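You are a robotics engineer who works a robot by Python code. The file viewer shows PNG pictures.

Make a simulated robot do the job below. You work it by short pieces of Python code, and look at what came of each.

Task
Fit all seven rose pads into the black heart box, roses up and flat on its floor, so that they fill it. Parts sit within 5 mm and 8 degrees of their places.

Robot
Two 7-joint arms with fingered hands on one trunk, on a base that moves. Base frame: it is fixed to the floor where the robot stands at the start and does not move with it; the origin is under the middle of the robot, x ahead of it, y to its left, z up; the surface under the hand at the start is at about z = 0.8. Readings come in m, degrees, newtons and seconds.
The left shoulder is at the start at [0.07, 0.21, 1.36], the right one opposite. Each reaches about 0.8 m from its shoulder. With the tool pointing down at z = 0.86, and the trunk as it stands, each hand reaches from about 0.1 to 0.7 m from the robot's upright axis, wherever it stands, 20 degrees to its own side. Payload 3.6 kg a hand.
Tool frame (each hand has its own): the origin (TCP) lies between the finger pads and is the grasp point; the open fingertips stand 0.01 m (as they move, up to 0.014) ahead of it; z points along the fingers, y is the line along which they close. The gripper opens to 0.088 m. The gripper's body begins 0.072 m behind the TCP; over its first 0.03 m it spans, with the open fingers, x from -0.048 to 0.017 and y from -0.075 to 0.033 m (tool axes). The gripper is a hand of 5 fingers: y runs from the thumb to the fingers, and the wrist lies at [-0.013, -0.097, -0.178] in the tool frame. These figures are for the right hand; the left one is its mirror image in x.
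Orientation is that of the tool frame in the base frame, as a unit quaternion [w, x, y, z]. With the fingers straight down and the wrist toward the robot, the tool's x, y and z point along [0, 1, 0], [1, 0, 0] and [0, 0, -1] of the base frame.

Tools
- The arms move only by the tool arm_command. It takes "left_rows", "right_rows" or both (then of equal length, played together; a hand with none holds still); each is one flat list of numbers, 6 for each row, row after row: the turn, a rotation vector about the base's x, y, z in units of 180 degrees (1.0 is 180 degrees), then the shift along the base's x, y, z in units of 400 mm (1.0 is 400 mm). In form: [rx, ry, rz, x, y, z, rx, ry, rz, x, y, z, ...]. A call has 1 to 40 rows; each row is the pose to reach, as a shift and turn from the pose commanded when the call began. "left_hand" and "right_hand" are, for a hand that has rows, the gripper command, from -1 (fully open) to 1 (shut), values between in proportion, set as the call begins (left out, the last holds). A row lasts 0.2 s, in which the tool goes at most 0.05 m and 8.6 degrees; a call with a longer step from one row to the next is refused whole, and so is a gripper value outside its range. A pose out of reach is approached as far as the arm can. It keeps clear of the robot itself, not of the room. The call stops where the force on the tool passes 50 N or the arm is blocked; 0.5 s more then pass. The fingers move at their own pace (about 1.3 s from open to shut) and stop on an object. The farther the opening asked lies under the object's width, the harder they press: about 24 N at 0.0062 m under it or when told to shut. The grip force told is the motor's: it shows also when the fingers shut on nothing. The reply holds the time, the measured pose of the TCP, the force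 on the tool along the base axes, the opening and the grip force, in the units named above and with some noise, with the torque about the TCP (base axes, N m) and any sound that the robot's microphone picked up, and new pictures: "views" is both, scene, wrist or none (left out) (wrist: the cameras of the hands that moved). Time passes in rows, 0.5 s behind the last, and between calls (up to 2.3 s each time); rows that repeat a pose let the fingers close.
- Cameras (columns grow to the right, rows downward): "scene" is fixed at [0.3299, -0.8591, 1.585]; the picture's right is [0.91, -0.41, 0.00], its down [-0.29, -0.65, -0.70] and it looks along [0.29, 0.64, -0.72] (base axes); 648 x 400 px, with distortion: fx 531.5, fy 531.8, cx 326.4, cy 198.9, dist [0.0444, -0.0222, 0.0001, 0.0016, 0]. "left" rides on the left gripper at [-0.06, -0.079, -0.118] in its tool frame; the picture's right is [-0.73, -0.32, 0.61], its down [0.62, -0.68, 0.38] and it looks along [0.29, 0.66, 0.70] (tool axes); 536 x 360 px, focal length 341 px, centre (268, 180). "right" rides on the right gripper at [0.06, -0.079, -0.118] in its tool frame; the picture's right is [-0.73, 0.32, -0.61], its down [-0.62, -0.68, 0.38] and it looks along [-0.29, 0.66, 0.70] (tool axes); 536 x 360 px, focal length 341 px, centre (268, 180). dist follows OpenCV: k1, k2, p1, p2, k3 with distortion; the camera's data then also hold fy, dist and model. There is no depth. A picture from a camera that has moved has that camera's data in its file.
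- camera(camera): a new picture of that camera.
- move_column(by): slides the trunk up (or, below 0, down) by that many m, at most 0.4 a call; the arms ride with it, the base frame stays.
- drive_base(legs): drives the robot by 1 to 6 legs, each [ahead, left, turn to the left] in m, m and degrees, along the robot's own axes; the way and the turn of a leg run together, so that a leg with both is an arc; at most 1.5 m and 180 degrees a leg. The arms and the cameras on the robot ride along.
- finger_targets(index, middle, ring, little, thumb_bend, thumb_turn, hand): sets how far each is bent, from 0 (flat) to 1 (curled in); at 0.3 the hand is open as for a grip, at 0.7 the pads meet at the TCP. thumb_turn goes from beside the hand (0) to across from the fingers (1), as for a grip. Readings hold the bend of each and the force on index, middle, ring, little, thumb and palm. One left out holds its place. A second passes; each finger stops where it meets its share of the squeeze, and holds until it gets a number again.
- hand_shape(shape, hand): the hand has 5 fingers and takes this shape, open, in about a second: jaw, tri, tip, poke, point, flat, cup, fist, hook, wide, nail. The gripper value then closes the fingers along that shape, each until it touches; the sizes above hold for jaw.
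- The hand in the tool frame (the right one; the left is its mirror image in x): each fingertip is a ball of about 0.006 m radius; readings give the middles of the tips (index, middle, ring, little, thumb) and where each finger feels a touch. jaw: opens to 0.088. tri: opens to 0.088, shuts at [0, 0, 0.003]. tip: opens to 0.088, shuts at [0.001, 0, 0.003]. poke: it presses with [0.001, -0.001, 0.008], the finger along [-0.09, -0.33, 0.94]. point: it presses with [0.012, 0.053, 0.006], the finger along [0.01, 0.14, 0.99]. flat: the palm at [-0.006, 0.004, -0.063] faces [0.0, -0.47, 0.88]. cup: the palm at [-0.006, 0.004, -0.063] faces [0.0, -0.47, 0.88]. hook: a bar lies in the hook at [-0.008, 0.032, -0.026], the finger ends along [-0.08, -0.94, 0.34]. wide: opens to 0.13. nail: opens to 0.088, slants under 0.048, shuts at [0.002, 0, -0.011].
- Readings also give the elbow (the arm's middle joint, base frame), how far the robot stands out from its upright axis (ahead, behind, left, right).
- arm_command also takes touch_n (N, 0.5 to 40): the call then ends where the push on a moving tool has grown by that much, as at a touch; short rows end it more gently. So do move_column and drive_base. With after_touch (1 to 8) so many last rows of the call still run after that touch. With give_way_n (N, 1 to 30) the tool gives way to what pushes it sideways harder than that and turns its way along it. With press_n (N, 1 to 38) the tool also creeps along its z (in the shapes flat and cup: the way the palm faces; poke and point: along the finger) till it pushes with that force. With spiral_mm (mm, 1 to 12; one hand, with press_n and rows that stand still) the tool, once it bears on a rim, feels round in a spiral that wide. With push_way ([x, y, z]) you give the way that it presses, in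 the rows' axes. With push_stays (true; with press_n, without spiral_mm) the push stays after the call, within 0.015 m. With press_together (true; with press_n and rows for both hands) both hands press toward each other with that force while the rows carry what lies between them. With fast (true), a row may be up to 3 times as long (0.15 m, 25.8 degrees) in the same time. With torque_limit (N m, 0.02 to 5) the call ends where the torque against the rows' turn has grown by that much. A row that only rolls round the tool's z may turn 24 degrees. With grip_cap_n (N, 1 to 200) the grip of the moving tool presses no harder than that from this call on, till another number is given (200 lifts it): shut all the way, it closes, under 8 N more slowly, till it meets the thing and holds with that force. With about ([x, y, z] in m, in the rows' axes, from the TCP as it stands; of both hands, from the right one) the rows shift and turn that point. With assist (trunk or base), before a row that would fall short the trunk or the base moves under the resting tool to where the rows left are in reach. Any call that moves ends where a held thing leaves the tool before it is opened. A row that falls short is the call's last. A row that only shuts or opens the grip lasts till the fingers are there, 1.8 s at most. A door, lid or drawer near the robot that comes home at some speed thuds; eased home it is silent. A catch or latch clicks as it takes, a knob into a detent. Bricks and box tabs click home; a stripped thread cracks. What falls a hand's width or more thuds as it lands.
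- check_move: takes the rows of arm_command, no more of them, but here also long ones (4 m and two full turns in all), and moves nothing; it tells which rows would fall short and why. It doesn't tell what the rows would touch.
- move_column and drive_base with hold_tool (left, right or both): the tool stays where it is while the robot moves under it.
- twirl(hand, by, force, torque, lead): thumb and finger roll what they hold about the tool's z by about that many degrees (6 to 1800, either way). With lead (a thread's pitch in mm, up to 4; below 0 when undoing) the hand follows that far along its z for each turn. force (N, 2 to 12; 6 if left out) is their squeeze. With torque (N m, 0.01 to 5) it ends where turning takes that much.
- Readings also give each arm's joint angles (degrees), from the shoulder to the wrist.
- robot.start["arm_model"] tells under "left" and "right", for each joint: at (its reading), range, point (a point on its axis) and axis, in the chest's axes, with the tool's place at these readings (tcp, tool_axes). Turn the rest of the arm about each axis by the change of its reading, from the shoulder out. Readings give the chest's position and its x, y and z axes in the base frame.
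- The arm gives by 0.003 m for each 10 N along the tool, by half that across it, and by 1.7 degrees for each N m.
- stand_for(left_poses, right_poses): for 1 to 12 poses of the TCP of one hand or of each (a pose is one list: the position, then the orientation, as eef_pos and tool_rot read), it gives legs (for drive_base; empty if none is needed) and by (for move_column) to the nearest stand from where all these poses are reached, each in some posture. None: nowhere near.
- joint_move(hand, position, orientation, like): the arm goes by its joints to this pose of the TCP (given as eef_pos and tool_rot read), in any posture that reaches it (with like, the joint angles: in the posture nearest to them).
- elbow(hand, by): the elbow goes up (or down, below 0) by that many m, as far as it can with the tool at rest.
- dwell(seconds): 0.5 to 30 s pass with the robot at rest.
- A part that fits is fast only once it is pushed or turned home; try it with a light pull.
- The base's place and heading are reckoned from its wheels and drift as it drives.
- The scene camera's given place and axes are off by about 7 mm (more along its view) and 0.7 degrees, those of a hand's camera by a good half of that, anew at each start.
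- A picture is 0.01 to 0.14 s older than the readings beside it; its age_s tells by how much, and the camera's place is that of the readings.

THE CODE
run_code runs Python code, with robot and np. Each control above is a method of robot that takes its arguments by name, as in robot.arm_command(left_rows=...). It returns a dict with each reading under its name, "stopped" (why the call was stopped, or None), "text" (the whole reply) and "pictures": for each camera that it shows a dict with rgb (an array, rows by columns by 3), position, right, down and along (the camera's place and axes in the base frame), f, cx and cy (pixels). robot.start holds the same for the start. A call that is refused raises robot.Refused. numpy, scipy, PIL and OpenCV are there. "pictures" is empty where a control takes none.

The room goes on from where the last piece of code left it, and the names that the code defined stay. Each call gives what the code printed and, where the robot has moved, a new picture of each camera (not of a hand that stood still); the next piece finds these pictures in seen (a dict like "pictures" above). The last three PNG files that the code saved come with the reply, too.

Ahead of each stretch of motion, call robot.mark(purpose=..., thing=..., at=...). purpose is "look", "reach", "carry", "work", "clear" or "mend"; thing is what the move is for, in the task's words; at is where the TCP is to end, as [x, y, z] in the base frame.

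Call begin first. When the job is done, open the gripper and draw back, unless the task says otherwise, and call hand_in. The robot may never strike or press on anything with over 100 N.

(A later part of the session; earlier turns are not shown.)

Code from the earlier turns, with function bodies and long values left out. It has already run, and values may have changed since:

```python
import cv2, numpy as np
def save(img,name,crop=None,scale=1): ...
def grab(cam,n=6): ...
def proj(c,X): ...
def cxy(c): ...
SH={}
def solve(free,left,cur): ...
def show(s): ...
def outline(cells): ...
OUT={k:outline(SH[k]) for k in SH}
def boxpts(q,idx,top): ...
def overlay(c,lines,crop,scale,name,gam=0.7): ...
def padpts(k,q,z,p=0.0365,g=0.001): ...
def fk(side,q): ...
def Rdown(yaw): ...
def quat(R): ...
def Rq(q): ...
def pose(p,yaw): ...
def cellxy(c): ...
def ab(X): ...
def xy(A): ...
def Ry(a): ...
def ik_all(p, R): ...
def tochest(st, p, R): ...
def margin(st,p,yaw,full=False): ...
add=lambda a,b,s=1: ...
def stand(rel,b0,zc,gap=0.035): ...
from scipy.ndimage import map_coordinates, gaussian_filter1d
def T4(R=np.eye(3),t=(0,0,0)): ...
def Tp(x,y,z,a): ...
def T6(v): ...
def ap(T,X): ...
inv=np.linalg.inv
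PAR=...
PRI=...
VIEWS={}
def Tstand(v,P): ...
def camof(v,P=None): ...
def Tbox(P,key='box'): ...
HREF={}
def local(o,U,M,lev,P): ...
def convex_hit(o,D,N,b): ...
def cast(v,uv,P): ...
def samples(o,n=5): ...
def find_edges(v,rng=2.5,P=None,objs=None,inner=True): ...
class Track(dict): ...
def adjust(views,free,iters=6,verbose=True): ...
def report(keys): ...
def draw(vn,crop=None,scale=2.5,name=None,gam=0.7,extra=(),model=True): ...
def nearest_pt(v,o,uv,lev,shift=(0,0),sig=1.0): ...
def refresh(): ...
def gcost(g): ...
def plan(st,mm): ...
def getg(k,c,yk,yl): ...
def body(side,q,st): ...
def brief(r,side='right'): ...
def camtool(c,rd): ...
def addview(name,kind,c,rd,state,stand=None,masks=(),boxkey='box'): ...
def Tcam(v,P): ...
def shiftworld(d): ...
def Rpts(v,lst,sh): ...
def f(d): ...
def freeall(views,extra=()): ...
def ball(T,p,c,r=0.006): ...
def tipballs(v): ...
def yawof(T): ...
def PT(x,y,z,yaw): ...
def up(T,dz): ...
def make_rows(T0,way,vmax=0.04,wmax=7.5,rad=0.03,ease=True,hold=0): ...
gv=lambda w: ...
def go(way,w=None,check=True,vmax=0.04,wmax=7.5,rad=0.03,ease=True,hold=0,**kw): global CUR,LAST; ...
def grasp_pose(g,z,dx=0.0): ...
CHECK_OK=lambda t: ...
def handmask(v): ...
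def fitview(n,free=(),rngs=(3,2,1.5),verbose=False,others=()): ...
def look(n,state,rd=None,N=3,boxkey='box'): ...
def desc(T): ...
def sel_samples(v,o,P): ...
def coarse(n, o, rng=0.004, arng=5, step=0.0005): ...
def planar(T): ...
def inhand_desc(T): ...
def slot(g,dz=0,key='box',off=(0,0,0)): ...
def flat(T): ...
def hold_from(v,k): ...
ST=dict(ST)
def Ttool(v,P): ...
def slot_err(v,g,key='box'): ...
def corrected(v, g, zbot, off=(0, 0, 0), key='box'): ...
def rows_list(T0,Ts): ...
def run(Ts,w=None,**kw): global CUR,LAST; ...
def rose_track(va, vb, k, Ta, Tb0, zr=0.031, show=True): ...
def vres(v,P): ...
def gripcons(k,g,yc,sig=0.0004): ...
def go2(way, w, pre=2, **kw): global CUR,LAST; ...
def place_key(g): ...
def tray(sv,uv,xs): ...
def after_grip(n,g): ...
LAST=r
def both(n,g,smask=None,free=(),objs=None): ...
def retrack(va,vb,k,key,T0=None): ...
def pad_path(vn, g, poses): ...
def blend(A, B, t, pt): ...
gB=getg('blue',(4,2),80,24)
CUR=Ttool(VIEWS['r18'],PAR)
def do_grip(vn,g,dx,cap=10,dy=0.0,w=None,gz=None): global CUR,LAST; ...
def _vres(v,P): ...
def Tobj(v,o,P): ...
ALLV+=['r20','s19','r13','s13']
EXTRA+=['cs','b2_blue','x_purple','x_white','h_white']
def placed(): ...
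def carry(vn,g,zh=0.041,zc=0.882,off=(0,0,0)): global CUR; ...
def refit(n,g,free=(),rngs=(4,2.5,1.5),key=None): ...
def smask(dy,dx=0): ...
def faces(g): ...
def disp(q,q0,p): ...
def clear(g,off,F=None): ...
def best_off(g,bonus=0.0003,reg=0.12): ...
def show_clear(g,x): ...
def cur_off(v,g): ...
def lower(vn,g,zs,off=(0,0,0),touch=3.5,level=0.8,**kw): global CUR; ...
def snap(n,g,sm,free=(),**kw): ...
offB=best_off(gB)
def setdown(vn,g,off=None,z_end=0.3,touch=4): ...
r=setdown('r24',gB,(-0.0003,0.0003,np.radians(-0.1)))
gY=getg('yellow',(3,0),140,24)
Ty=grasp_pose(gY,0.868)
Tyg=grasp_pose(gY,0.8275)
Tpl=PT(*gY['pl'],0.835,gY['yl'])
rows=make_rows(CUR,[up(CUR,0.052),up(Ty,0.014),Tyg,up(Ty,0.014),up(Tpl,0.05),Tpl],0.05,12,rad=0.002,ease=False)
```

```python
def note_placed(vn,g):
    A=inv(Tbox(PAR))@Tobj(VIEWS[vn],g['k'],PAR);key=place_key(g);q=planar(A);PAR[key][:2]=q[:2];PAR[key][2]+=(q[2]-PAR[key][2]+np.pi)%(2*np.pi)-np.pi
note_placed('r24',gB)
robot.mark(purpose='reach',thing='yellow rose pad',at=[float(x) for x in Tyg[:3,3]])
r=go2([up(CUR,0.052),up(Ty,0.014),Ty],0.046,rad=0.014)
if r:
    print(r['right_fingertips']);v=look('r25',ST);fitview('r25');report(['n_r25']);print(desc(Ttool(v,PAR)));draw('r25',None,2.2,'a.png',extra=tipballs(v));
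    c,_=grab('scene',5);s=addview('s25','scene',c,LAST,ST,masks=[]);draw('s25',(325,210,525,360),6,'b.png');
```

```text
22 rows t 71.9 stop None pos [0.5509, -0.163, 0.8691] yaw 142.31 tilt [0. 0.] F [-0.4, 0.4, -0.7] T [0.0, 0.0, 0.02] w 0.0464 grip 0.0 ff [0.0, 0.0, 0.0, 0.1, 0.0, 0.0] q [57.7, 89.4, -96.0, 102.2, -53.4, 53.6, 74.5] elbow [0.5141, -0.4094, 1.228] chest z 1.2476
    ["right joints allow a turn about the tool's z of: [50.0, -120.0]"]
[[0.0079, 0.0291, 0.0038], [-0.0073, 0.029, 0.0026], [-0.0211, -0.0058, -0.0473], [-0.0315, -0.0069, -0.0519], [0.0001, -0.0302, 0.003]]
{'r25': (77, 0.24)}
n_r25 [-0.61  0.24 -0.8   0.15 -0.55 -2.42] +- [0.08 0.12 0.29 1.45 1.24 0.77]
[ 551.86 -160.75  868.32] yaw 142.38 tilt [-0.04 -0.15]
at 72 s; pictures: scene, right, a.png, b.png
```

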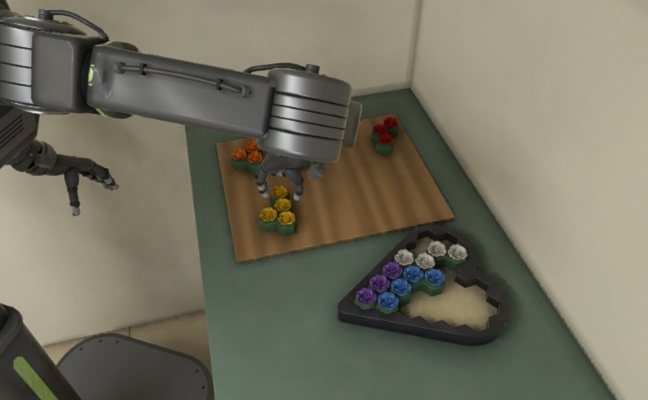

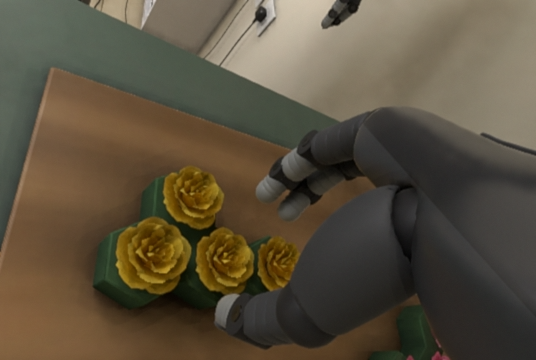

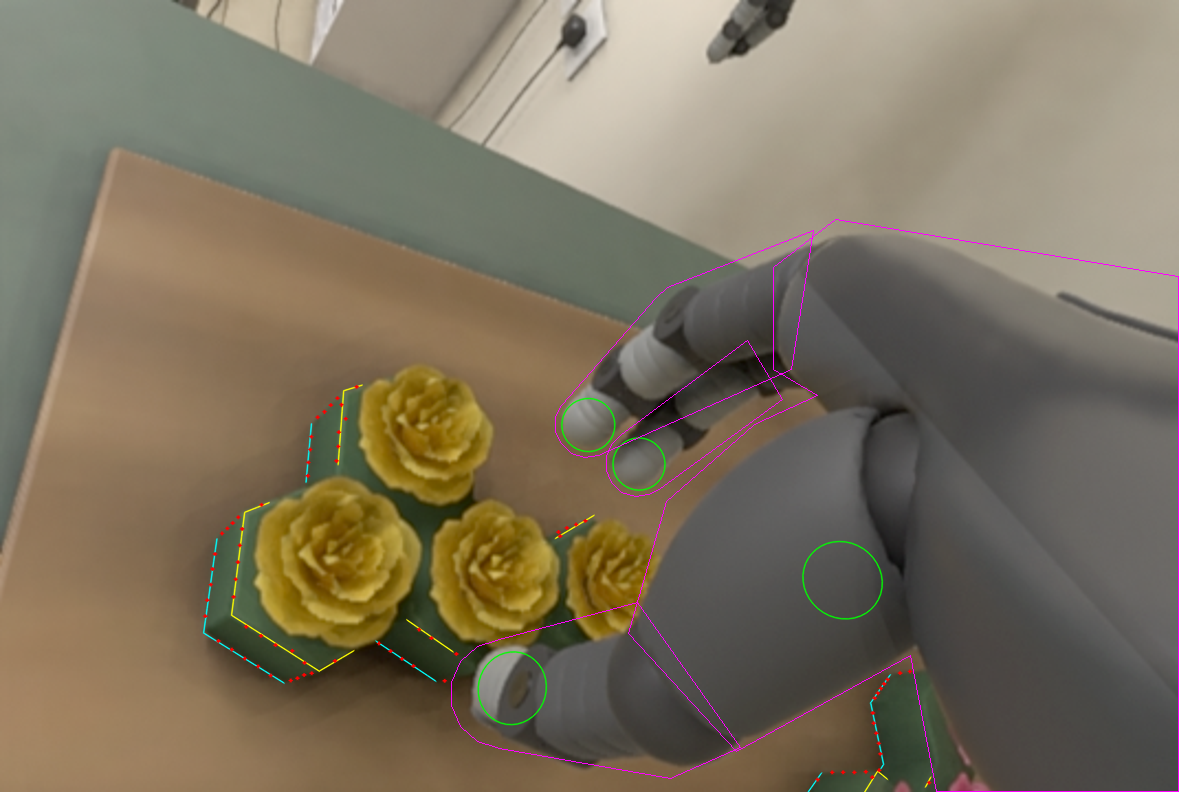

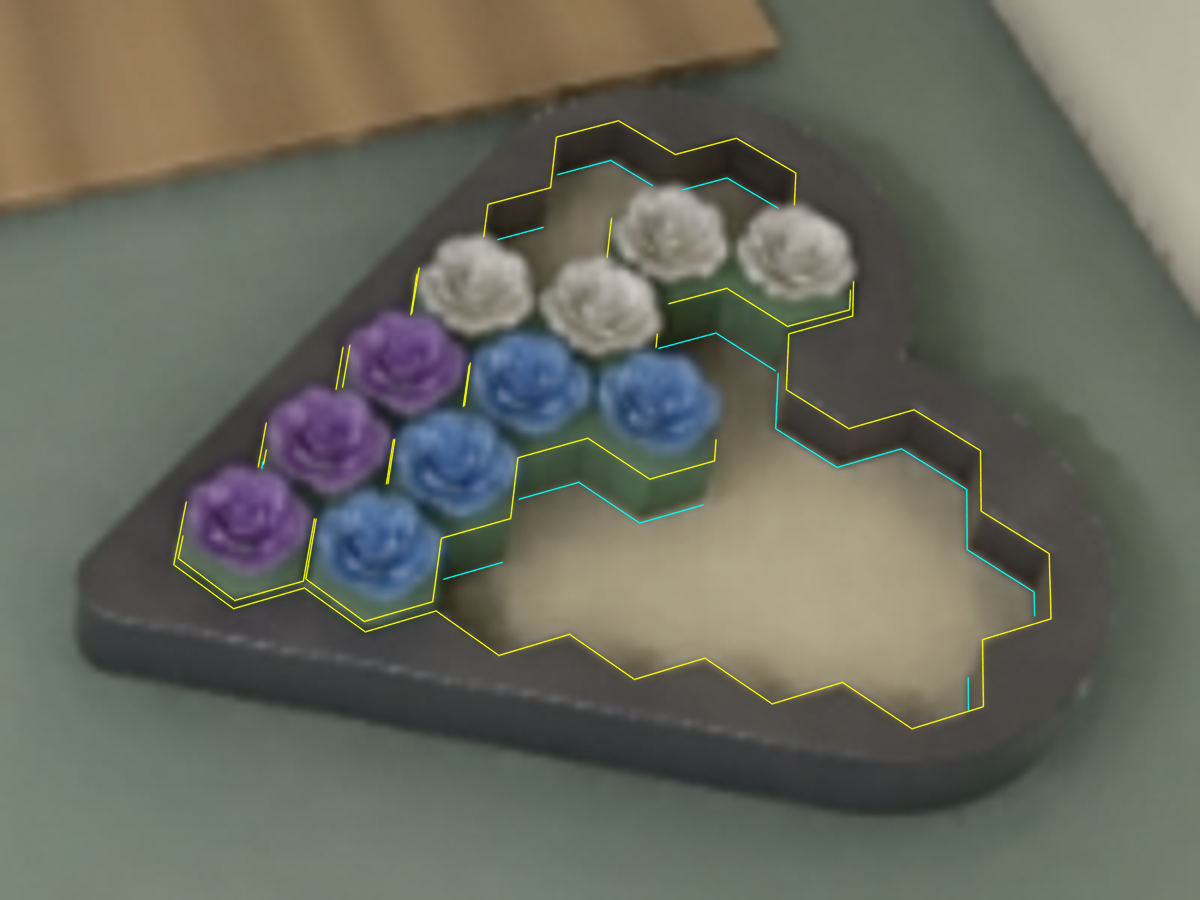

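```python
s=VIEWS['s25'];s['masks']=[[(0,0),(140,0),(365,70),(365,145),(325,180),(305,202),(250,200),(250,160),(0,170)]]
find_edges(s,1.5,objs=['box','purple','white','blue'],inner=False);adjust(['s25'],['x_purple','x_white','x_blue']);placed();REFV=['s25']
EXTRA=[e for e in EXTRA if e not in('x_purple','x_white')];ALLV.remove('s19')
ALLV.append('r25');adjust(ALLV,freeall(ALLV,EXTRA),verbose=False);report(['right','zb','b_yellow','n_r25']);refresh()
r=do_grip('r25',gY,-0.0003,10,dy=0.0012,gz=0.019)
if r: v=after_grip('r26',gY);draw('r26',(20,100,400,360),3.5,'a.png',extra=tipballs(v),gam=0.6)
```

```text
{'s25': (167, 0.24)}
purple [[-0.16, 0.42], [-0.41, 0.85], [0.1, -0.01]] yaw 0.80
blue [[-0.23, -0.45], [-0.24, 0.33], [-0.46, -0.06], [-0.0, -0.84]] yaw 0.72
white [[-0.12, -0.43], [0.07, -0.09], [0.07, -0.77], [-0.13, -1.11]] yaw -0.62
right [-0.66 -1.39  2.84 -3.74 -2.8  -5.38] +- [0.29 0.29 0.42 1.17 1.01 1.23]
zb [809.14] +- [0.5]
b_yellow [ 551.06 -162.39 -145.94] +- [0.35 0.36 2.49]
n_r25 [-0.35  0.27 -0.66  0.09 -0.42 -0.84] +- [0.42 0.42 0.38 1.45 1.29 1.06]
from [ 551.67 -160.94  868.19] yaw 142.29 tilt [-0.05 -0.16] to [ 550.3  -161.41  828.14] yaw 141.64 tilt [0. 0.]
5 rows t 73.5 stop None pos [0.5506, -0.1607, 0.8287] yaw 141.80 tilt [-0.1  -0.05] F [0.1, 0.4, -0.2] T [0.01, 0.0, -0.01] w 0.0464 grip 0.0 ff [0.0, 0.0, 0.0, 0.1, 0.1, 0.0] q [53.8, 84.5, -97.9, 96.8, -50.6, 49.1, 69.8] elbow [0.5202, -0.3885, 1.2083] chest z 1.2476
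    ["right joints allow a turn about the tool's z of: [50.0, -160.0]"]
t 75.4 stop None pos [0.5506, -0.1605, 0.8291] yaw 141.29 tilt [-0.1  -0.05] F [0.5, 0.0, -0.1] T [0.0, -0.03, -0.01] w 0.0277 grip 10.4 ff [5.5, 4.0, 0.0, 0.0, 9.3, 0.0] q [53.8, 84.6, -97.9, 96.9, -50.4, 49.0, 70.0] elbow [0.5202, -0.3885, 1.2083] chest z 1.2476
    ['right_touch: [[0.0074, 0.0158, 0.0044], [-0.0071, 0.0154, 0.0036], -, -, [-0.0001, -0.0191, 0.003]]', "right joints allow a turn about the tool's z of: [50.0, -160.0]"]
[[0.0076, 0.0204, 0.0043], [-0.0064, 0.02, 0.0038], [-0.0215, -0.0053, -0.0518], [-0.0299, -0.0075, -0.0572], [0.0001, -0.0235, 0.0042]]
coarse yellow 29 0.06 [-1.   1.5] -1.2
{'r26': (45, 0.26)}
[ 550.55 -158.77  828.56] yaw 141.26 tilt [-0.2  -0.19]
b_yellow [ 551.06 -162.39 -145.94] +- [0.35 0.36 2.49]
b2_yellow [ 550.99 -160.82 -166.92] +- [0.53 0.67 3.23]
n_r26 [-0.56 -0.32 -0.51  0.4  -0.53  0.27] +- [0.51 0.65 0.36 1.47 1.4  1.48]
pad in tool: [ 1.24 -1.64 19.43] yaw -119.17 tilt [0.27 0.04] grip point [[ 1.24 -1.64 19.43]]
at 75 s; pictures: scene, right, a.png
```

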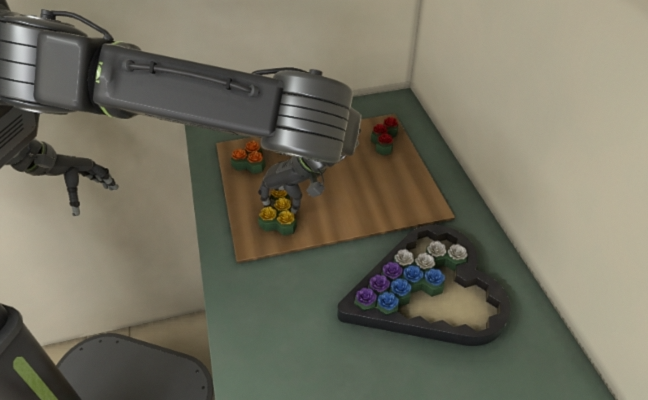

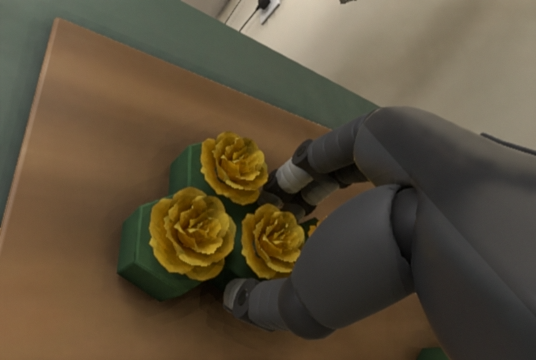

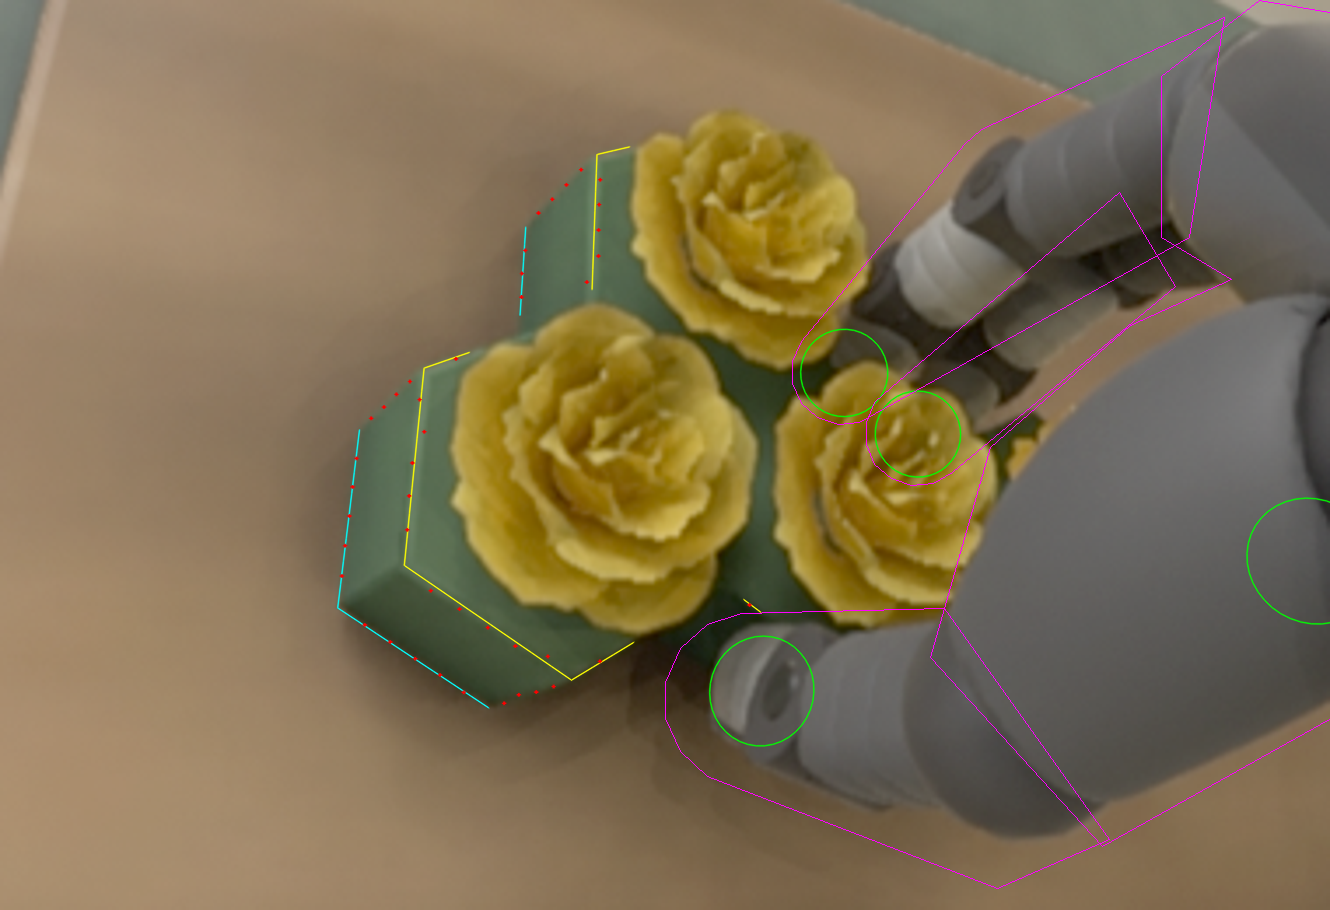

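```python
r=carry('r26',gY,0.041,0.884,off=(0.0003,0,0))
if r:
    v=look('r27',ST);draw('r27',None,2.5,'a.png',gam=0.6);
    c,_=grab('scene',5);s=addview('s27','scene',c,LAST,ST,masks=[]);s['toolview']='r27';draw('s27',(360,240,500,345),9,'b.png',gam=0.6)
```

```text
hover [ 697.57 -477.98  871.56] yaw 26.21 tilt [0. 0.]
20 rows t 79.7 stop None pos [0.6971, -0.4822, 0.8708] yaw 26.56 tilt [-0.06 -0.1 ] F [0.5, -1.4, -0.3] T [-0.01, 0.01, -0.01] w 0.0272 grip 10.4 ff [5.1, 4.3, 0.1, 0.0, 9.3, 0.0] q [70.5, 113.7, -127.3, 76.6, 6.9, 19.3, 88.1] elbow [0.4185, -0.4947, 1.2621] chest z 1.2458
    ['right_touch: [[0.0058, 0.0151, 0.0041], [-0.0081, 0.0163, 0.0035], -, -, [-0.0009, -0.0188, 0.003]]', "right joints allow a turn about the tool's z of: [150.0, -50.0]"]
[[0.0076, 0.0204, 0.0043], [-0.0084, 0.0203, 0.0031], [-0.021, -0.0051, -0.0553], [-0.032, -0.0051, -0.06], [0.0001, -0.0235, 0.0042]]
at 80 s; pictures: scene, right, a.png, b.png
```

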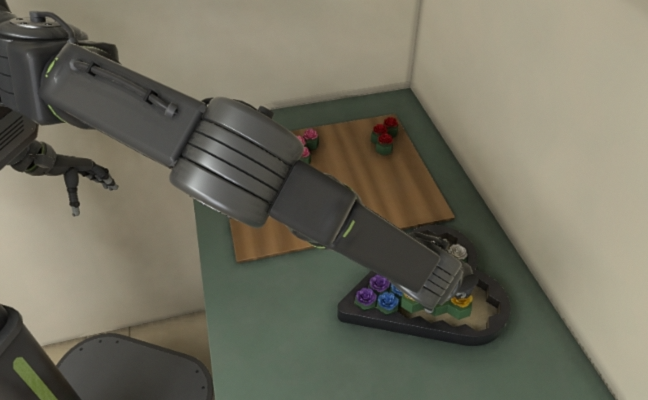

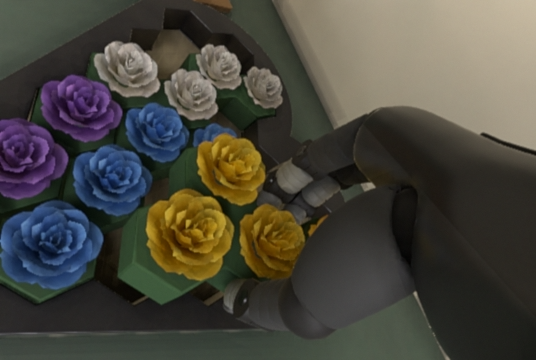

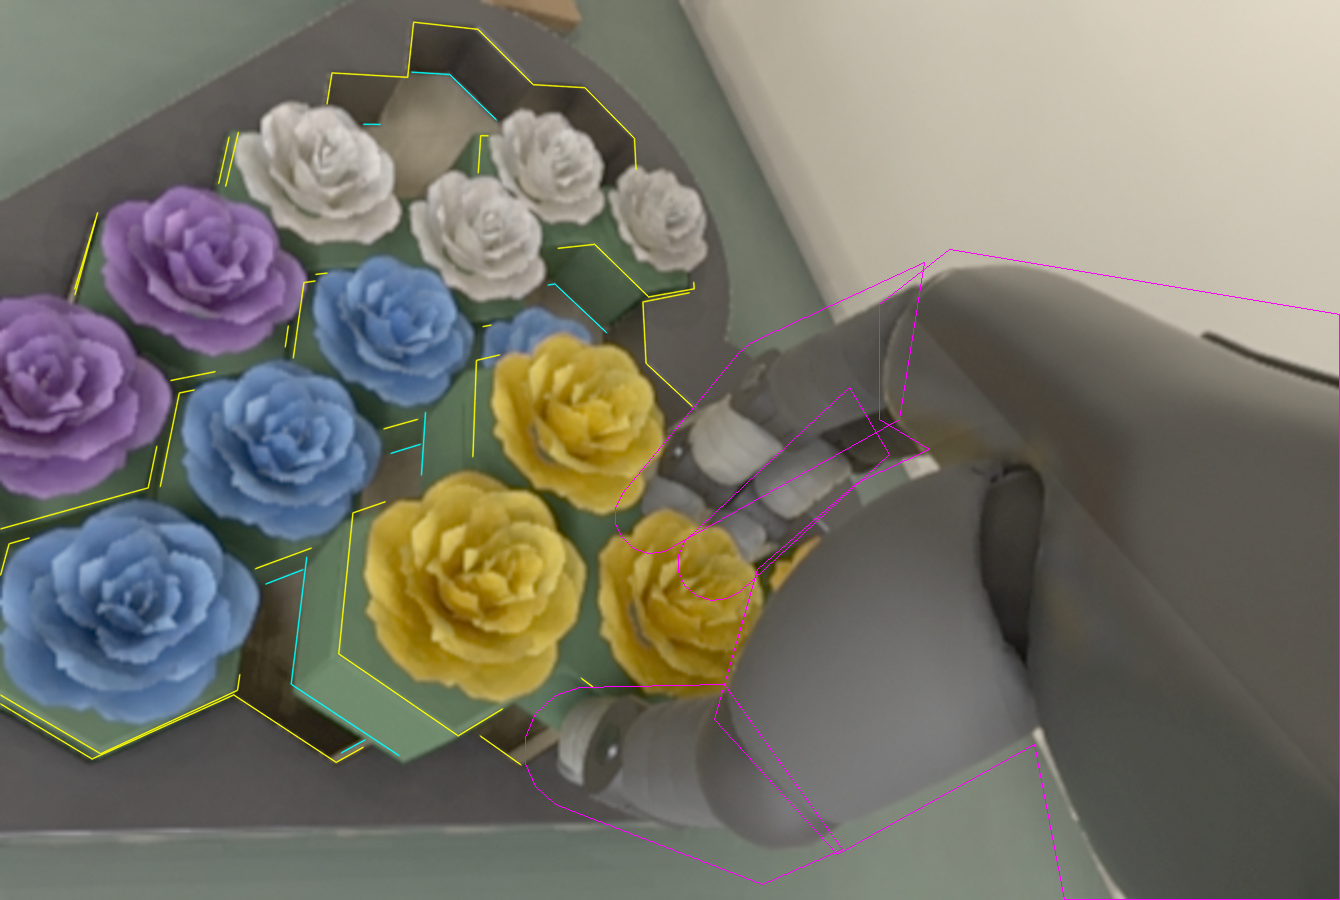

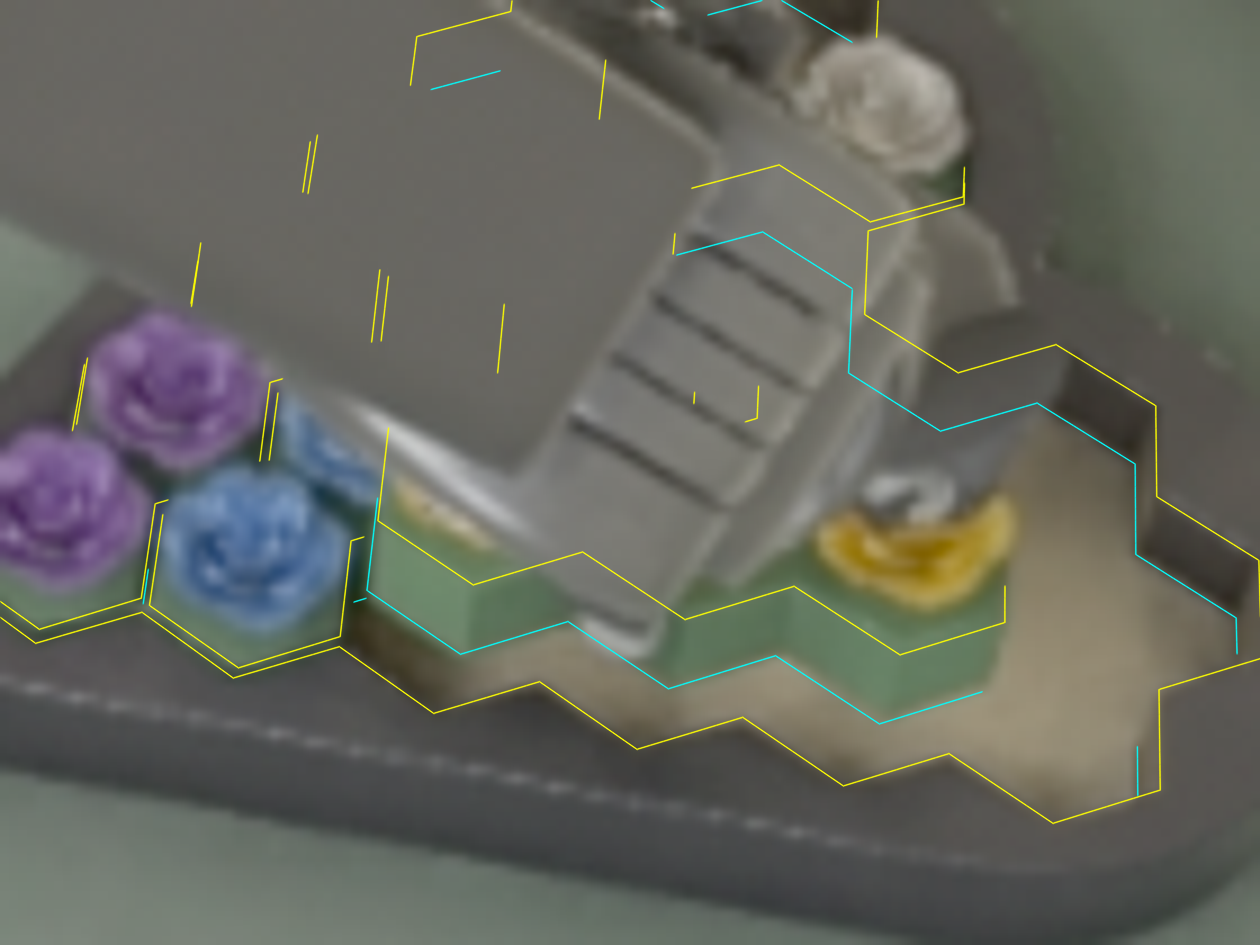

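```python
def smaskY(dy,dx=0): return [[(0,0),(140,0),(340,130),(420,225),(450,235),(475,265),(482+dx,280+dy),(474+dx,297+dy),(452+dx,301+dy),(441+dx,307+dy),(436+dx,307+dy),(434+dx,315+dy),(423+dx,315+dy),(421+dx,306+dy),(401+dx,293+dy),(388,278+dy),(360,265+dy),(280,225+dy),(255,230),(170,185),(0,120)]]
s['masks']=smaskY(0);XK=['x_purple','x_white','x_blue']
v=refit(27,gY,XK);offY=best_off(gY)
draw('r27',(0,0,380,360),3.4,'a.png',gam=0.6);draw('s27',(360,260,500,345),9,'b.png',gam=0.6);
```

```text
{'r27': (167, 0.29), 's27': (114, 0.2), 's25': (167, 0.25)}
n_r27 [-0.29 -0.1   0.01  0.13 -0.49  3.16] +- [0.11 0.1  0.23 1.22 1.28 0.88]
h_yellow [  0.64   0.73   0.49  46.98 -26.29   5.25] +- [0.25 0.15 0.46 6.62 9.48 4.3 ]
yellow cells off (u,v,z mm): [[1.36, -4.38, 41.6], [1.52, -4.01, 43.41], [1.2, -4.76, 39.8], [1.01, -4.44, 39.67]] yaw 0.55 tilt [-1.57  3.06]
purple [[-0.58, -0.22], [-0.96, 0.43], [-0.2, -0.86]] yaw 1.19
blue [[-0.28, -0.61], [-0.29, 0.25], [-0.53, -0.18], [-0.03, -1.05]] yaw 0.80
white [[-0.77, -1.09], [-1.11, -1.69], [-1.12, -0.5], [-0.78, 0.1]] yaw 1.10
[ 698.05 -481.35  871.66] yaw 26.50 tilt [-0.15 -0.17]
off [0.38 0.2 ] 0.3 tightest [(((2, 0), 'blue', 90), 0.62), (((3, 1), 'blue', 30), 0.88), (((3, 1), 'blue', 90), 0.88), (((2, 0), 'rim', -90), 0.96), (((2, 0), 'blue', 150), 0.99)]
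at 80 s; pictures: a.png, b.png
```

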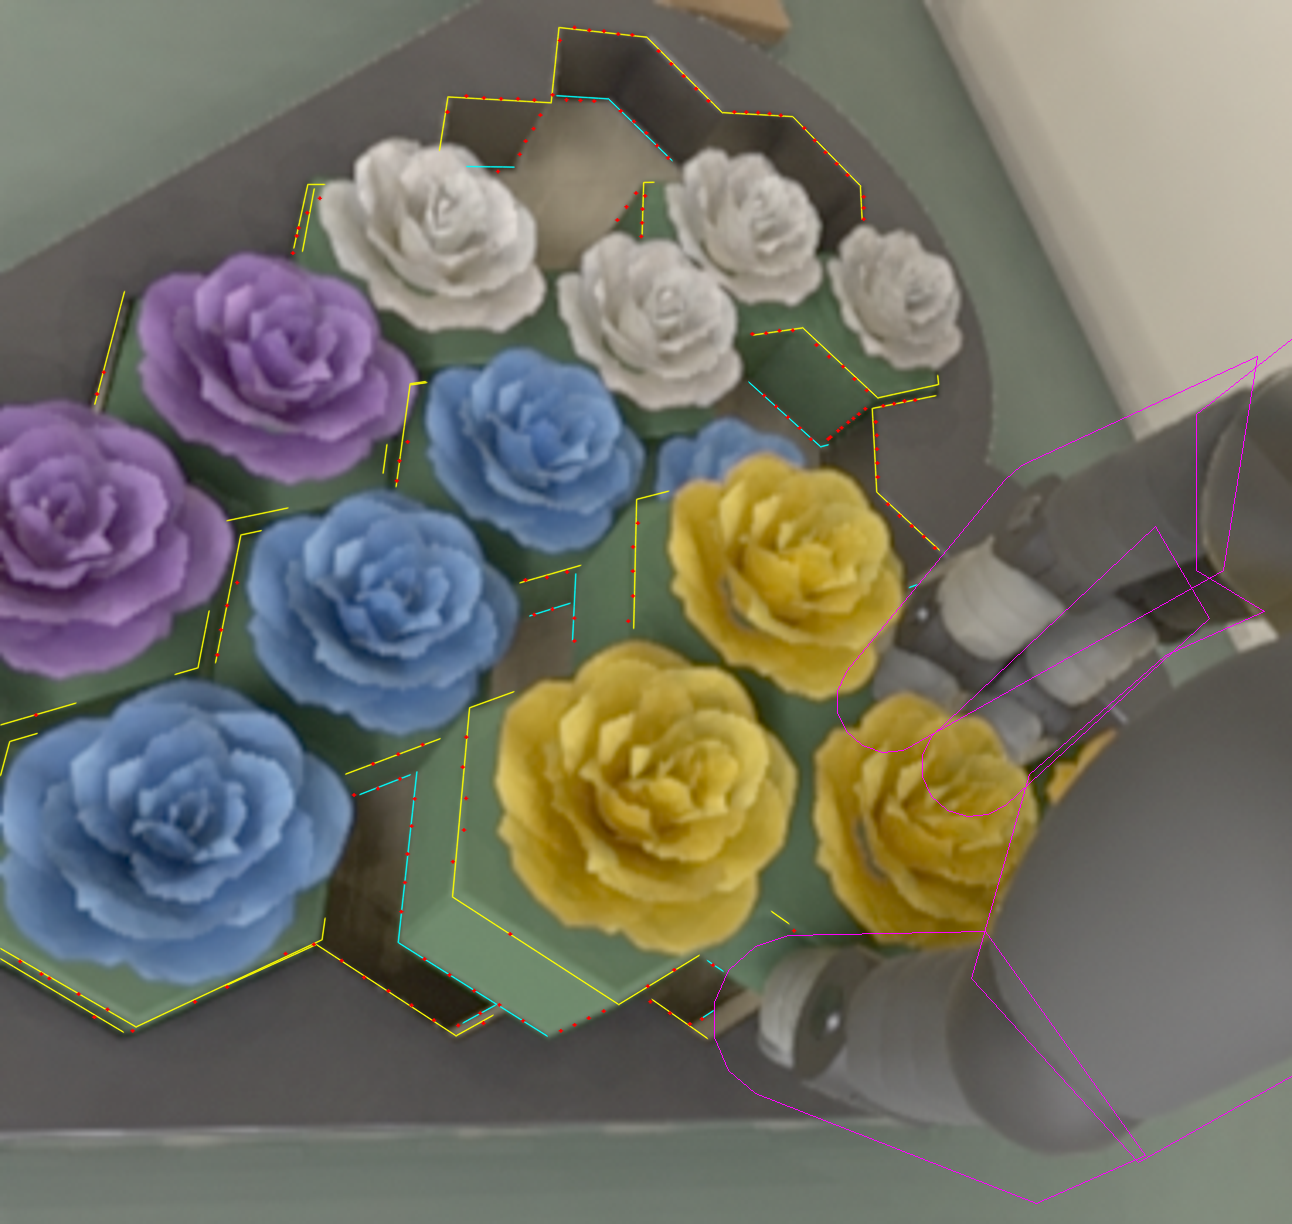

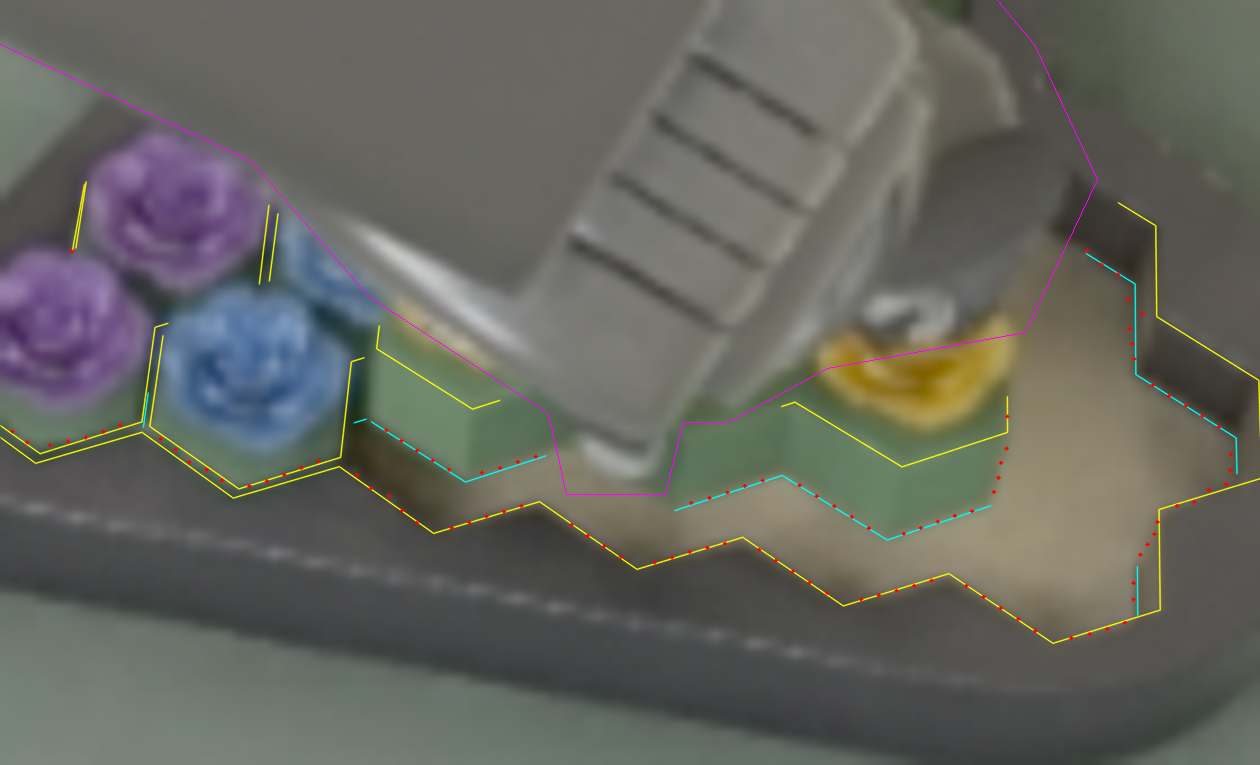

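```python
T=rose_track(VIEWS['r26'],VIEWS['r27'],'yellow',Tobj(VIEWS['r26'],'yellow',PAR),Tobj(VIEWS['r27'],'yellow',PAR));Ti=inv(Ttool(VIEWS['r27'],PAR))
print('roses',inhand_desc(Ti@T));print('edges',inhand_desc(Ti@Tobj(VIEWS['r27'],'yellow',PAR)))
# brightness profiles up the visible side faces, as a function of height on the face's plane
W=np.full((900,1300,3),255,np.uint8);row=0
for vn,k in (('r26','yellow'),('r20','blue'),('r12','white'),('r5','purple'),('r4','purple'),('r25','yellow'),('r27','yellow'),('r6','purple')):
    v=VIEWS[vn];c=camof(v);T=Tobj(v,k,PAR);V,M=OUT[k];P=V*0.036+M*PAR['g'][0];o=ap(inv(T),c['position'])[0]
    for i in range(len(V)):
        a,b=P[i],P[(i+1)%len(V)];t=(b-a)/np.linalg.norm(b-a);n=np.array([t[1],-t[0]]);mid=(a+b)/2;dh=(o[:2]-mid)@n
        if dh<0.012: continue
        zs=np.arange(-0.006,0.032,0.0001);prof=[];ok=True
        for f in np.linspace(0.3,0.7,7):
            X=ap(T,np.c_[np.tile(a*(1-f)+b*f,(len(zs),1)),zs]);uv=proj(c,X)
            if uv.min()<2 or uv[:,1].max()>357: ok=False;break
            l,d=cast(v,uv[[70,170,270]],PAR)
            if not all(x==k for x in l) or (d<np.linalg.norm(X[[70,170,270]]-c['position'],axis=1)-0.002).any(): ok=False;break
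            prof.append(map_coordinates(v['img'][...,1],[uv[:,1]-.5,uv[:,0]-.5],order=3))
        if not ok or row>=18: continue
        p=np.mean(prof,0);x0=(row%3)*430;y0=(row//3)*150;row+=1;q=p-p[170];q=q/np.abs(q[200:340]).max()
        for z in (0,20,22,24,26): cv2.line(W,(x0+60+z*10,y0+15),(x0+60+z*10,y0+145),(200,200,200),1)
        cv2.polylines(W,[np.c_[x0+np.arange(len(zs)),y0+80-np.clip(q,-1.2,1.2)*50].astype(np.int32)],False,(200,0,0),1,cv2.LINE_AA)
        cv2.putText(W,'%s %s slope %.2f'%(vn,k,(o[2]-0.022)/dh),(x0+70,y0+14),0,0.45,(0,0,0),1)
save(W,'a.png')
```

```text
rose fit rms 0.167 [2017    0 4509 4077]
roses pad in tool: [-2.31  1.15 21.93] yaw -118.51 tilt [ 6.08 -1.31]
edges pad in tool: [ 0.3  -1.84 18.93] yaw -119.43 tilt [3.35 0.03]
at 80 s; pictures: a.png
```

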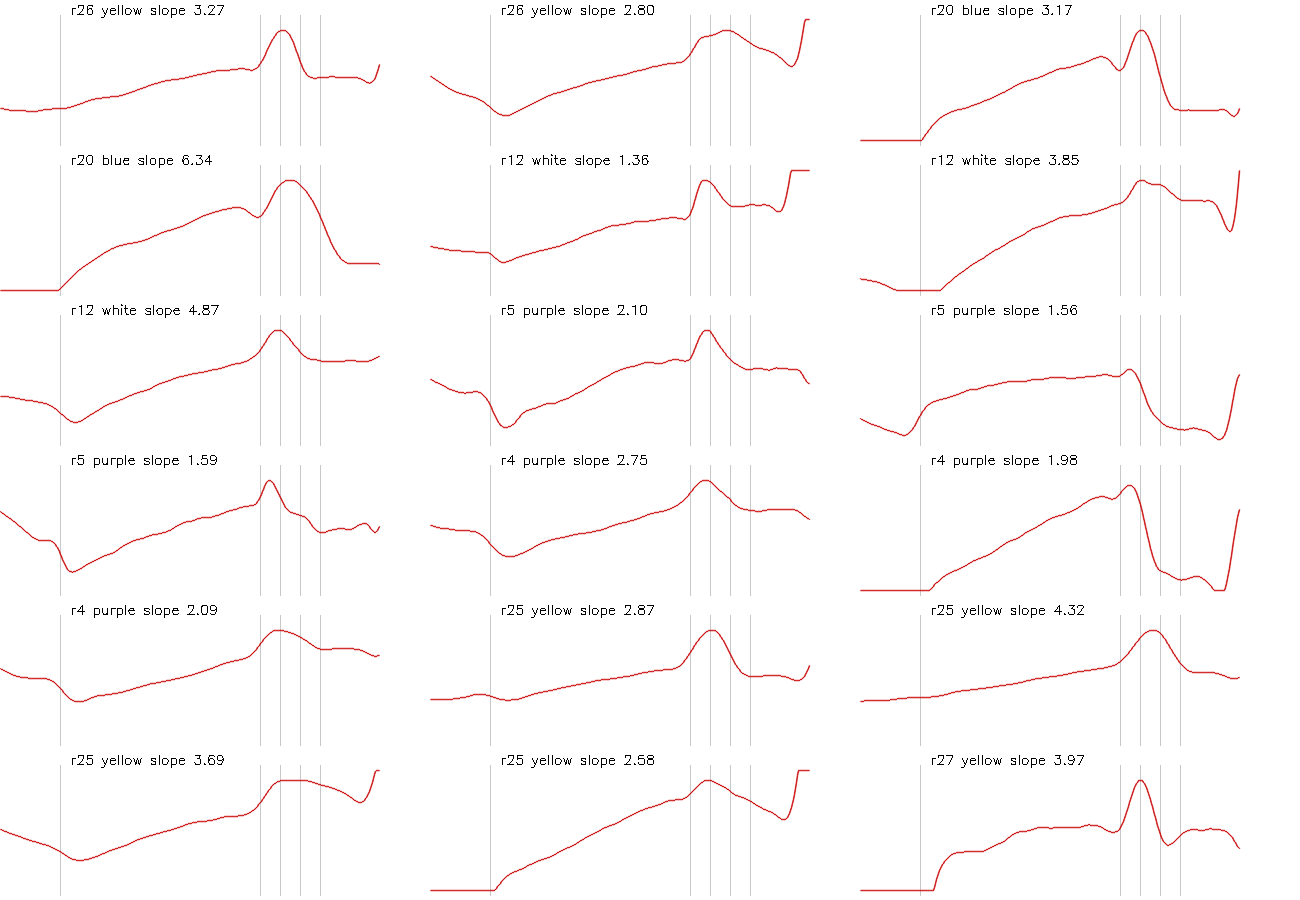

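```python
_fe=find_edges
def find_edges(v,rng=2.5,P=None,objs=None,inner=True):
    _fe(v,rng,P,objs,inner);c=camof(v)
    for o,e in v['E'].items():
        if o=='box' or (objs and o not in objs) or not e['inn'].any(): continue
        m=e['inn'];s=e['s'];T=Tobj(v,o,PAR);X=ap(T,local(o,s[m,:2],s[m,2:4],s[m,4],PAR));u=proj(c,X+T[:3,2]*1e-3)-proj(c,X);sg=np.sign((u*e['n'][m]).sum(1))
        G=v['img'].mean(2);f=lambda q:map_coordinates(G,[q[:,1]-.5,q[:,0]-.5],order=3,mode='nearest');d=e['n'][m]*sg[:,None]*0.7
        rise=f(e['uv'][m]+d)>f(e['uv'][m]-d);s[m,4]=np.where(rise,1,2)
        if v['kind']=='scene': e['w'][m]*=0.3
PAR['h'][0]=0.0216;PAR['ch'][0]=0.0009;PRI['ch']=(np.array([0.0009]),np.array([0.0001]));PAR['cb'][0]=0.0005
# frozen copies of the placed poses for the older views
for it in range(2):
    for n in ALLV:
        u=VIEWS[n];find_edges(u,1.5,objs=[o for o in u['E'] if not(o!='box' and u['state'][o][0]=='x' and not u['state'][o].startswith('x0'))],inner=u['kind']!='scene')
    adjust(ALLV,freeall(ALLV,EXTRA+['ch']),verbose=it==1)
report(['right','zb','zf','cs','p','g','gw','h','ch','hr','box'])
v=VIEWS['r26'];fitview('r26',['b2_yellow'],rngs=(2,1.5));print(inhand_desc(inv(Ttool(v,PAR))@Tobj(v,'yellow',PAR)))
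HREF['h_yellow']=inv(Ttool(v,PAR))@Tobj(v,'yellow',PAR)
find_edges(VIEWS['s25'],1.5,objs=['box','purple','white','blue'],inner=False)
for i in range(2): v=refit(27,gY,XK,rngs=(2,1.5))
offY=best_off(gY);draw('r27',(0,0,380,360),3.4,'a.png',gam=0.6);
```

```text
{'s0': (451, 0.24), 'l0': (316, 0.17), 'r0': (286, 0.22), 'r1': (204, 0.22), 'l1': (289, 0.15), 'r2': (277, 0.14), 'r3': (205, 0.14), 'r4': (72, 0.16), 'r6': (196, 0.27), 's6': (272, 0.21), 'r5': (42, 0.18), 'r10': (78, 0.13), 'r19': (121, 0.18), 'r20': (93, 0.18), 'r13': (113, 0.24), 's13': (167, 0.19), 'r25': (77, 0.17)}
right [-0.67 -1.33  3.04 -3.69 -2.81 -5.27] +- [0.29 0.29 0.42 1.17 1.01 1.23]
zb [809.16] +- [0.5]
zf [811.07] +- [0.54]
cs [0.27] +- [0.3]
p [36.] +- [0.05]
g [0.67] +- [0.03]
gw [0.27] +- [0.06]
h [21.26] +- [0.1]
ch [0.94] +- [0.06]
hr [18.94] +- [0.11]
box [ 606.37 -416.13  -80.72] +- [0.44 0.42 1.66]
{'r26': (44, 0.12)}
pad in tool: [ 1.19 -1.38 19.65] yaw -119.34 tilt [0.28 0.06]
{'r27': (164, 0.27), 's27': (116, 0.22), 's25': (168, 0.25)}
n_r27 [-0.33 -0.02  0.17 -0.35 -0.2   2.67] +- [0.12 0.09 0.23 1.23 1.28 0.98]
h_yellow [  0.91   0.48   1.    42.17 -28.62   1.42] +- [0.25 0.15 0.46 6.23 9.41 4.25]
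yellow cells off (u,v,z mm): [[1.35, -4.39, 41.79], [1.51, -4.03, 43.42], [1.19, -4.75, 40.15], [1.01, -4.44, 39.87]] yaw 0.53 tilt [-1.27  3.04]
purple [[-1.03, -0.19], [-1.06, -0.14], [-1.0, -0.24]] yaw 0.09
blue [[-0.06, -0.59], [-0.07, 0.22], [-0.3, -0.19], [0.17, -1.0]] yaw 0.75
white [[-0.56, -0.32], [-0.61, -0.41], [-0.61, -0.23], [-0.56, -0.14]] yaw 0.17
[ 698.14 -481.36  871.49] yaw 26.53 tilt [-0.13 -0.14]
{'r27': (162, 0.24), 's27': (116, 0.22), 's25': (168, 0.25)}
n_r27 [-0.34  0.    0.22 -0.4  -0.2   2.64] +- [0.12 0.09 0.23 1.23 1.28 0.96]
h_yellow [  0.92   0.47   1.03  42.17 -28.74   1.45] +- [0.25 0.15 0.46 6.23 9.4  4.25]
yellow cells off (u,v,z mm): [[1.36, -4.39, 41.77], [1.53, -4.03, 43.4], [1.2, -4.75, 40.13], [1.02, -4.44, 39.85]] yaw 0.54 tilt [-1.27  3.04]
purple [[-1.0, -0.17], [-1.02, -0.13], [-0.98, -0.2]] yaw 0.06
blue [[-0.05, -0.62], [-0.05, 0.21], [-0.29, -0.2], [0.19, -1.03]] yaw 0.76
white [[-0.62, 0.47], [-0.37, 0.89], [-0.38, 0.05], [-0.62, -0.37]] yaw -0.77
[ 698.17 -481.36  871.44] yaw 26.53 tilt [-0.13 -0.14]
off [0.47 0.2 ] 0.28 tightest [(((2, 0), 'blue', 90), 0.59), (((3, 1), 'blue', 90), 0.85), (((2, 0), 'blue', 150), 0.87), (((2, 0), 'rim', -90), 0.93), (((3, 1), 'blue', 30), 0.95)]
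at 80 s; pictures: a.png
```

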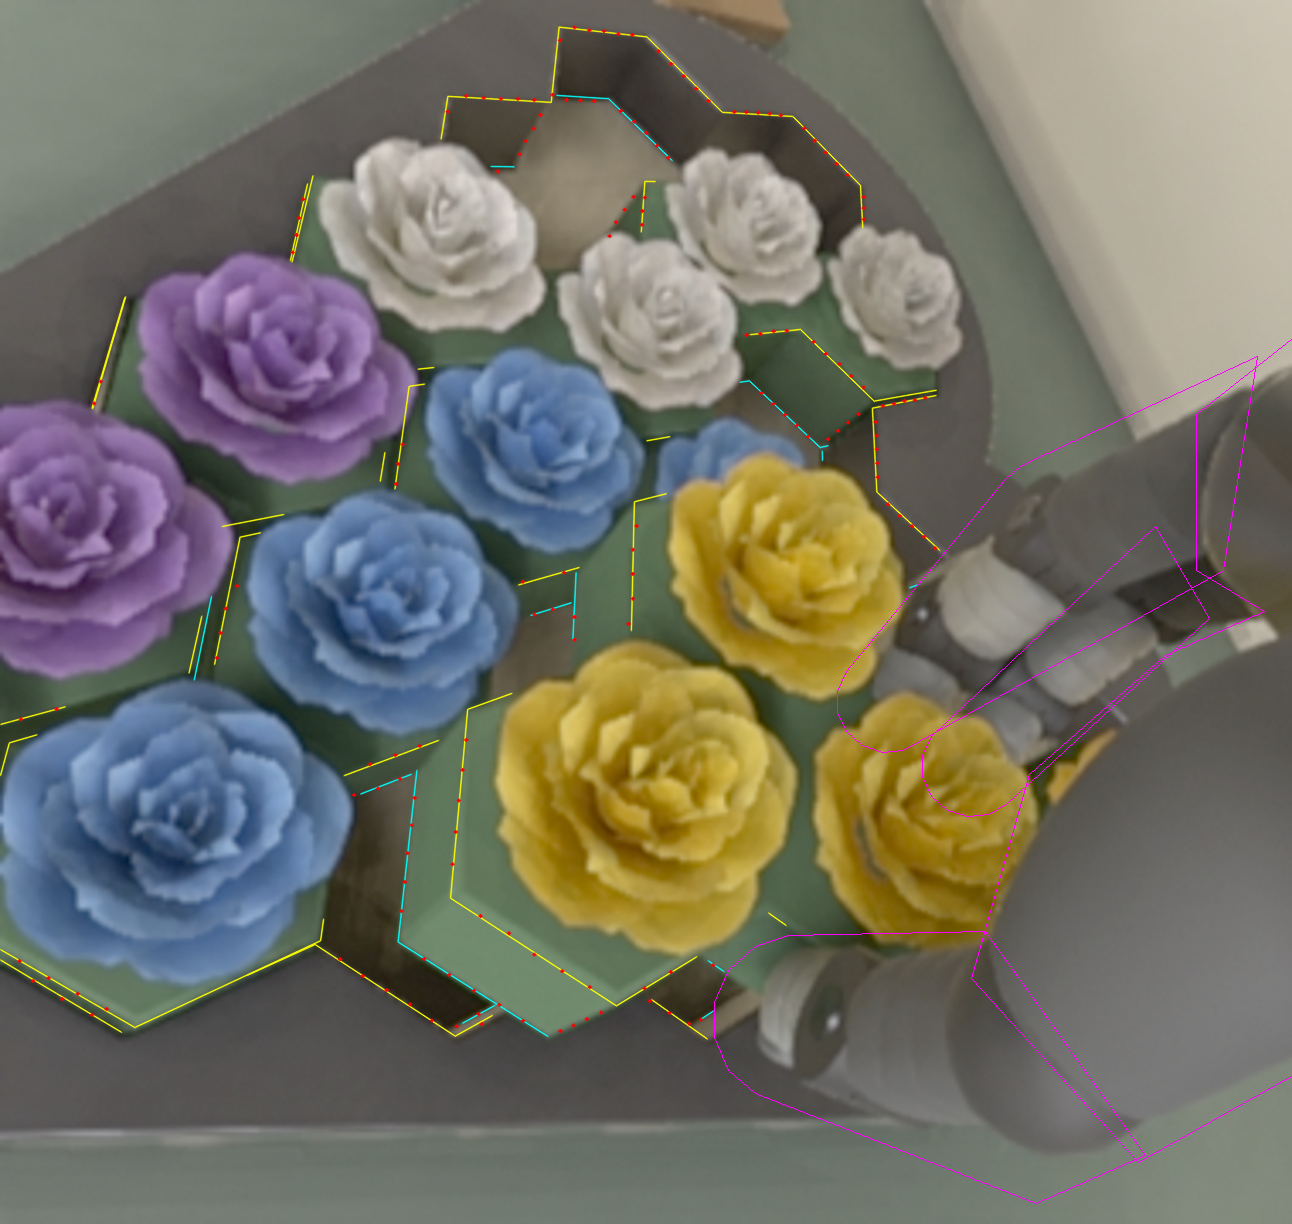

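```python
r=lower('r27',gY,(41.5,40,37,33.5,30,27,25),offY,level=0.85)
v=snap(28,gY,smaskY(5,-3),XK)
draw('r28',(0,0,380,360),3.4,'a.png',gam=0.6);draw('s28',(360,260,500,345),9,'b.png',gam=0.6);
```

```text
t 81.5 stop None pos [0.6963, -0.4783, 0.8549] yaw 26.08 tilt [-0.74  2.49] F [0.1, 0.0, 0.2] T [-0.02, 0.05, 0.01] w 0.0272 grip 9.8 ff [5.0, 4.3, 0.1, 0.1, 9.1, 0.0] q [77.5, 112.2, -134.5, 73.1, 10.0, 21.8, 85.9] elbow [0.422, -0.4956, 1.2489] chest z 1.2458
    ['right_touch: [[0.0073, 0.0152, 0.004], [-0.0081, 0.0164, 0.0028], -, -, [0.0, -0.0192, 0.0033]]', "right joints allow a turn about the tool's z of: [170.0, -20.0]"]
{'r28': (133, 0.36), 's28': (66, 0.42), 's25': (168, 0.26)}
n_r28 [-0.11 -0.73 -0.39 -0.67 -0.4  -0.27] +- [0.15 0.11 0.26 1.34 1.32 1.12]
h_yellow [  0.83   0.54   0.74  42.26 -26.79   4.08] +- [0.34 0.27 0.68 9.6  9.43 6.12]
yellow cells off (u,v,z mm): [[-0.88, -0.63, 24.92], [-0.75, -0.4, 25.33], [-1.01, -0.87, 24.51], [-1.15, -0.64, 24.68]] yaw 0.43 tilt [-0.54  0.38]
purple [[-1.08, -0.19], [-1.03, -0.28], [-1.13, -0.11]] yaw -0.16
blue [[-0.5, -1.03], [-0.51, 0.11], [-0.84, -0.46], [-0.16, -1.6]] yaw 1.05
white [[-0.62, 0.09], [-0.49, 0.32], [-0.49, -0.14], [-0.63, -0.37]] yaw -0.43
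[ 696.32 -478.34  854.88] yaw 26.23 tilt [-0.7   2.49]
off [-0.89 -0.63] 0.43 tightest [(((2, 0), 'rim', -150), -0.46), (((3, 0), 'rim', -150), -0.22), (((2, 0), 'rim', -90), 0.0), (((4, 0), 'rim', -150), 0.01), (((2, 0), 'blue', 150), 0.11)]
at 82 s; pictures: scene, right, a.png, b.png
```

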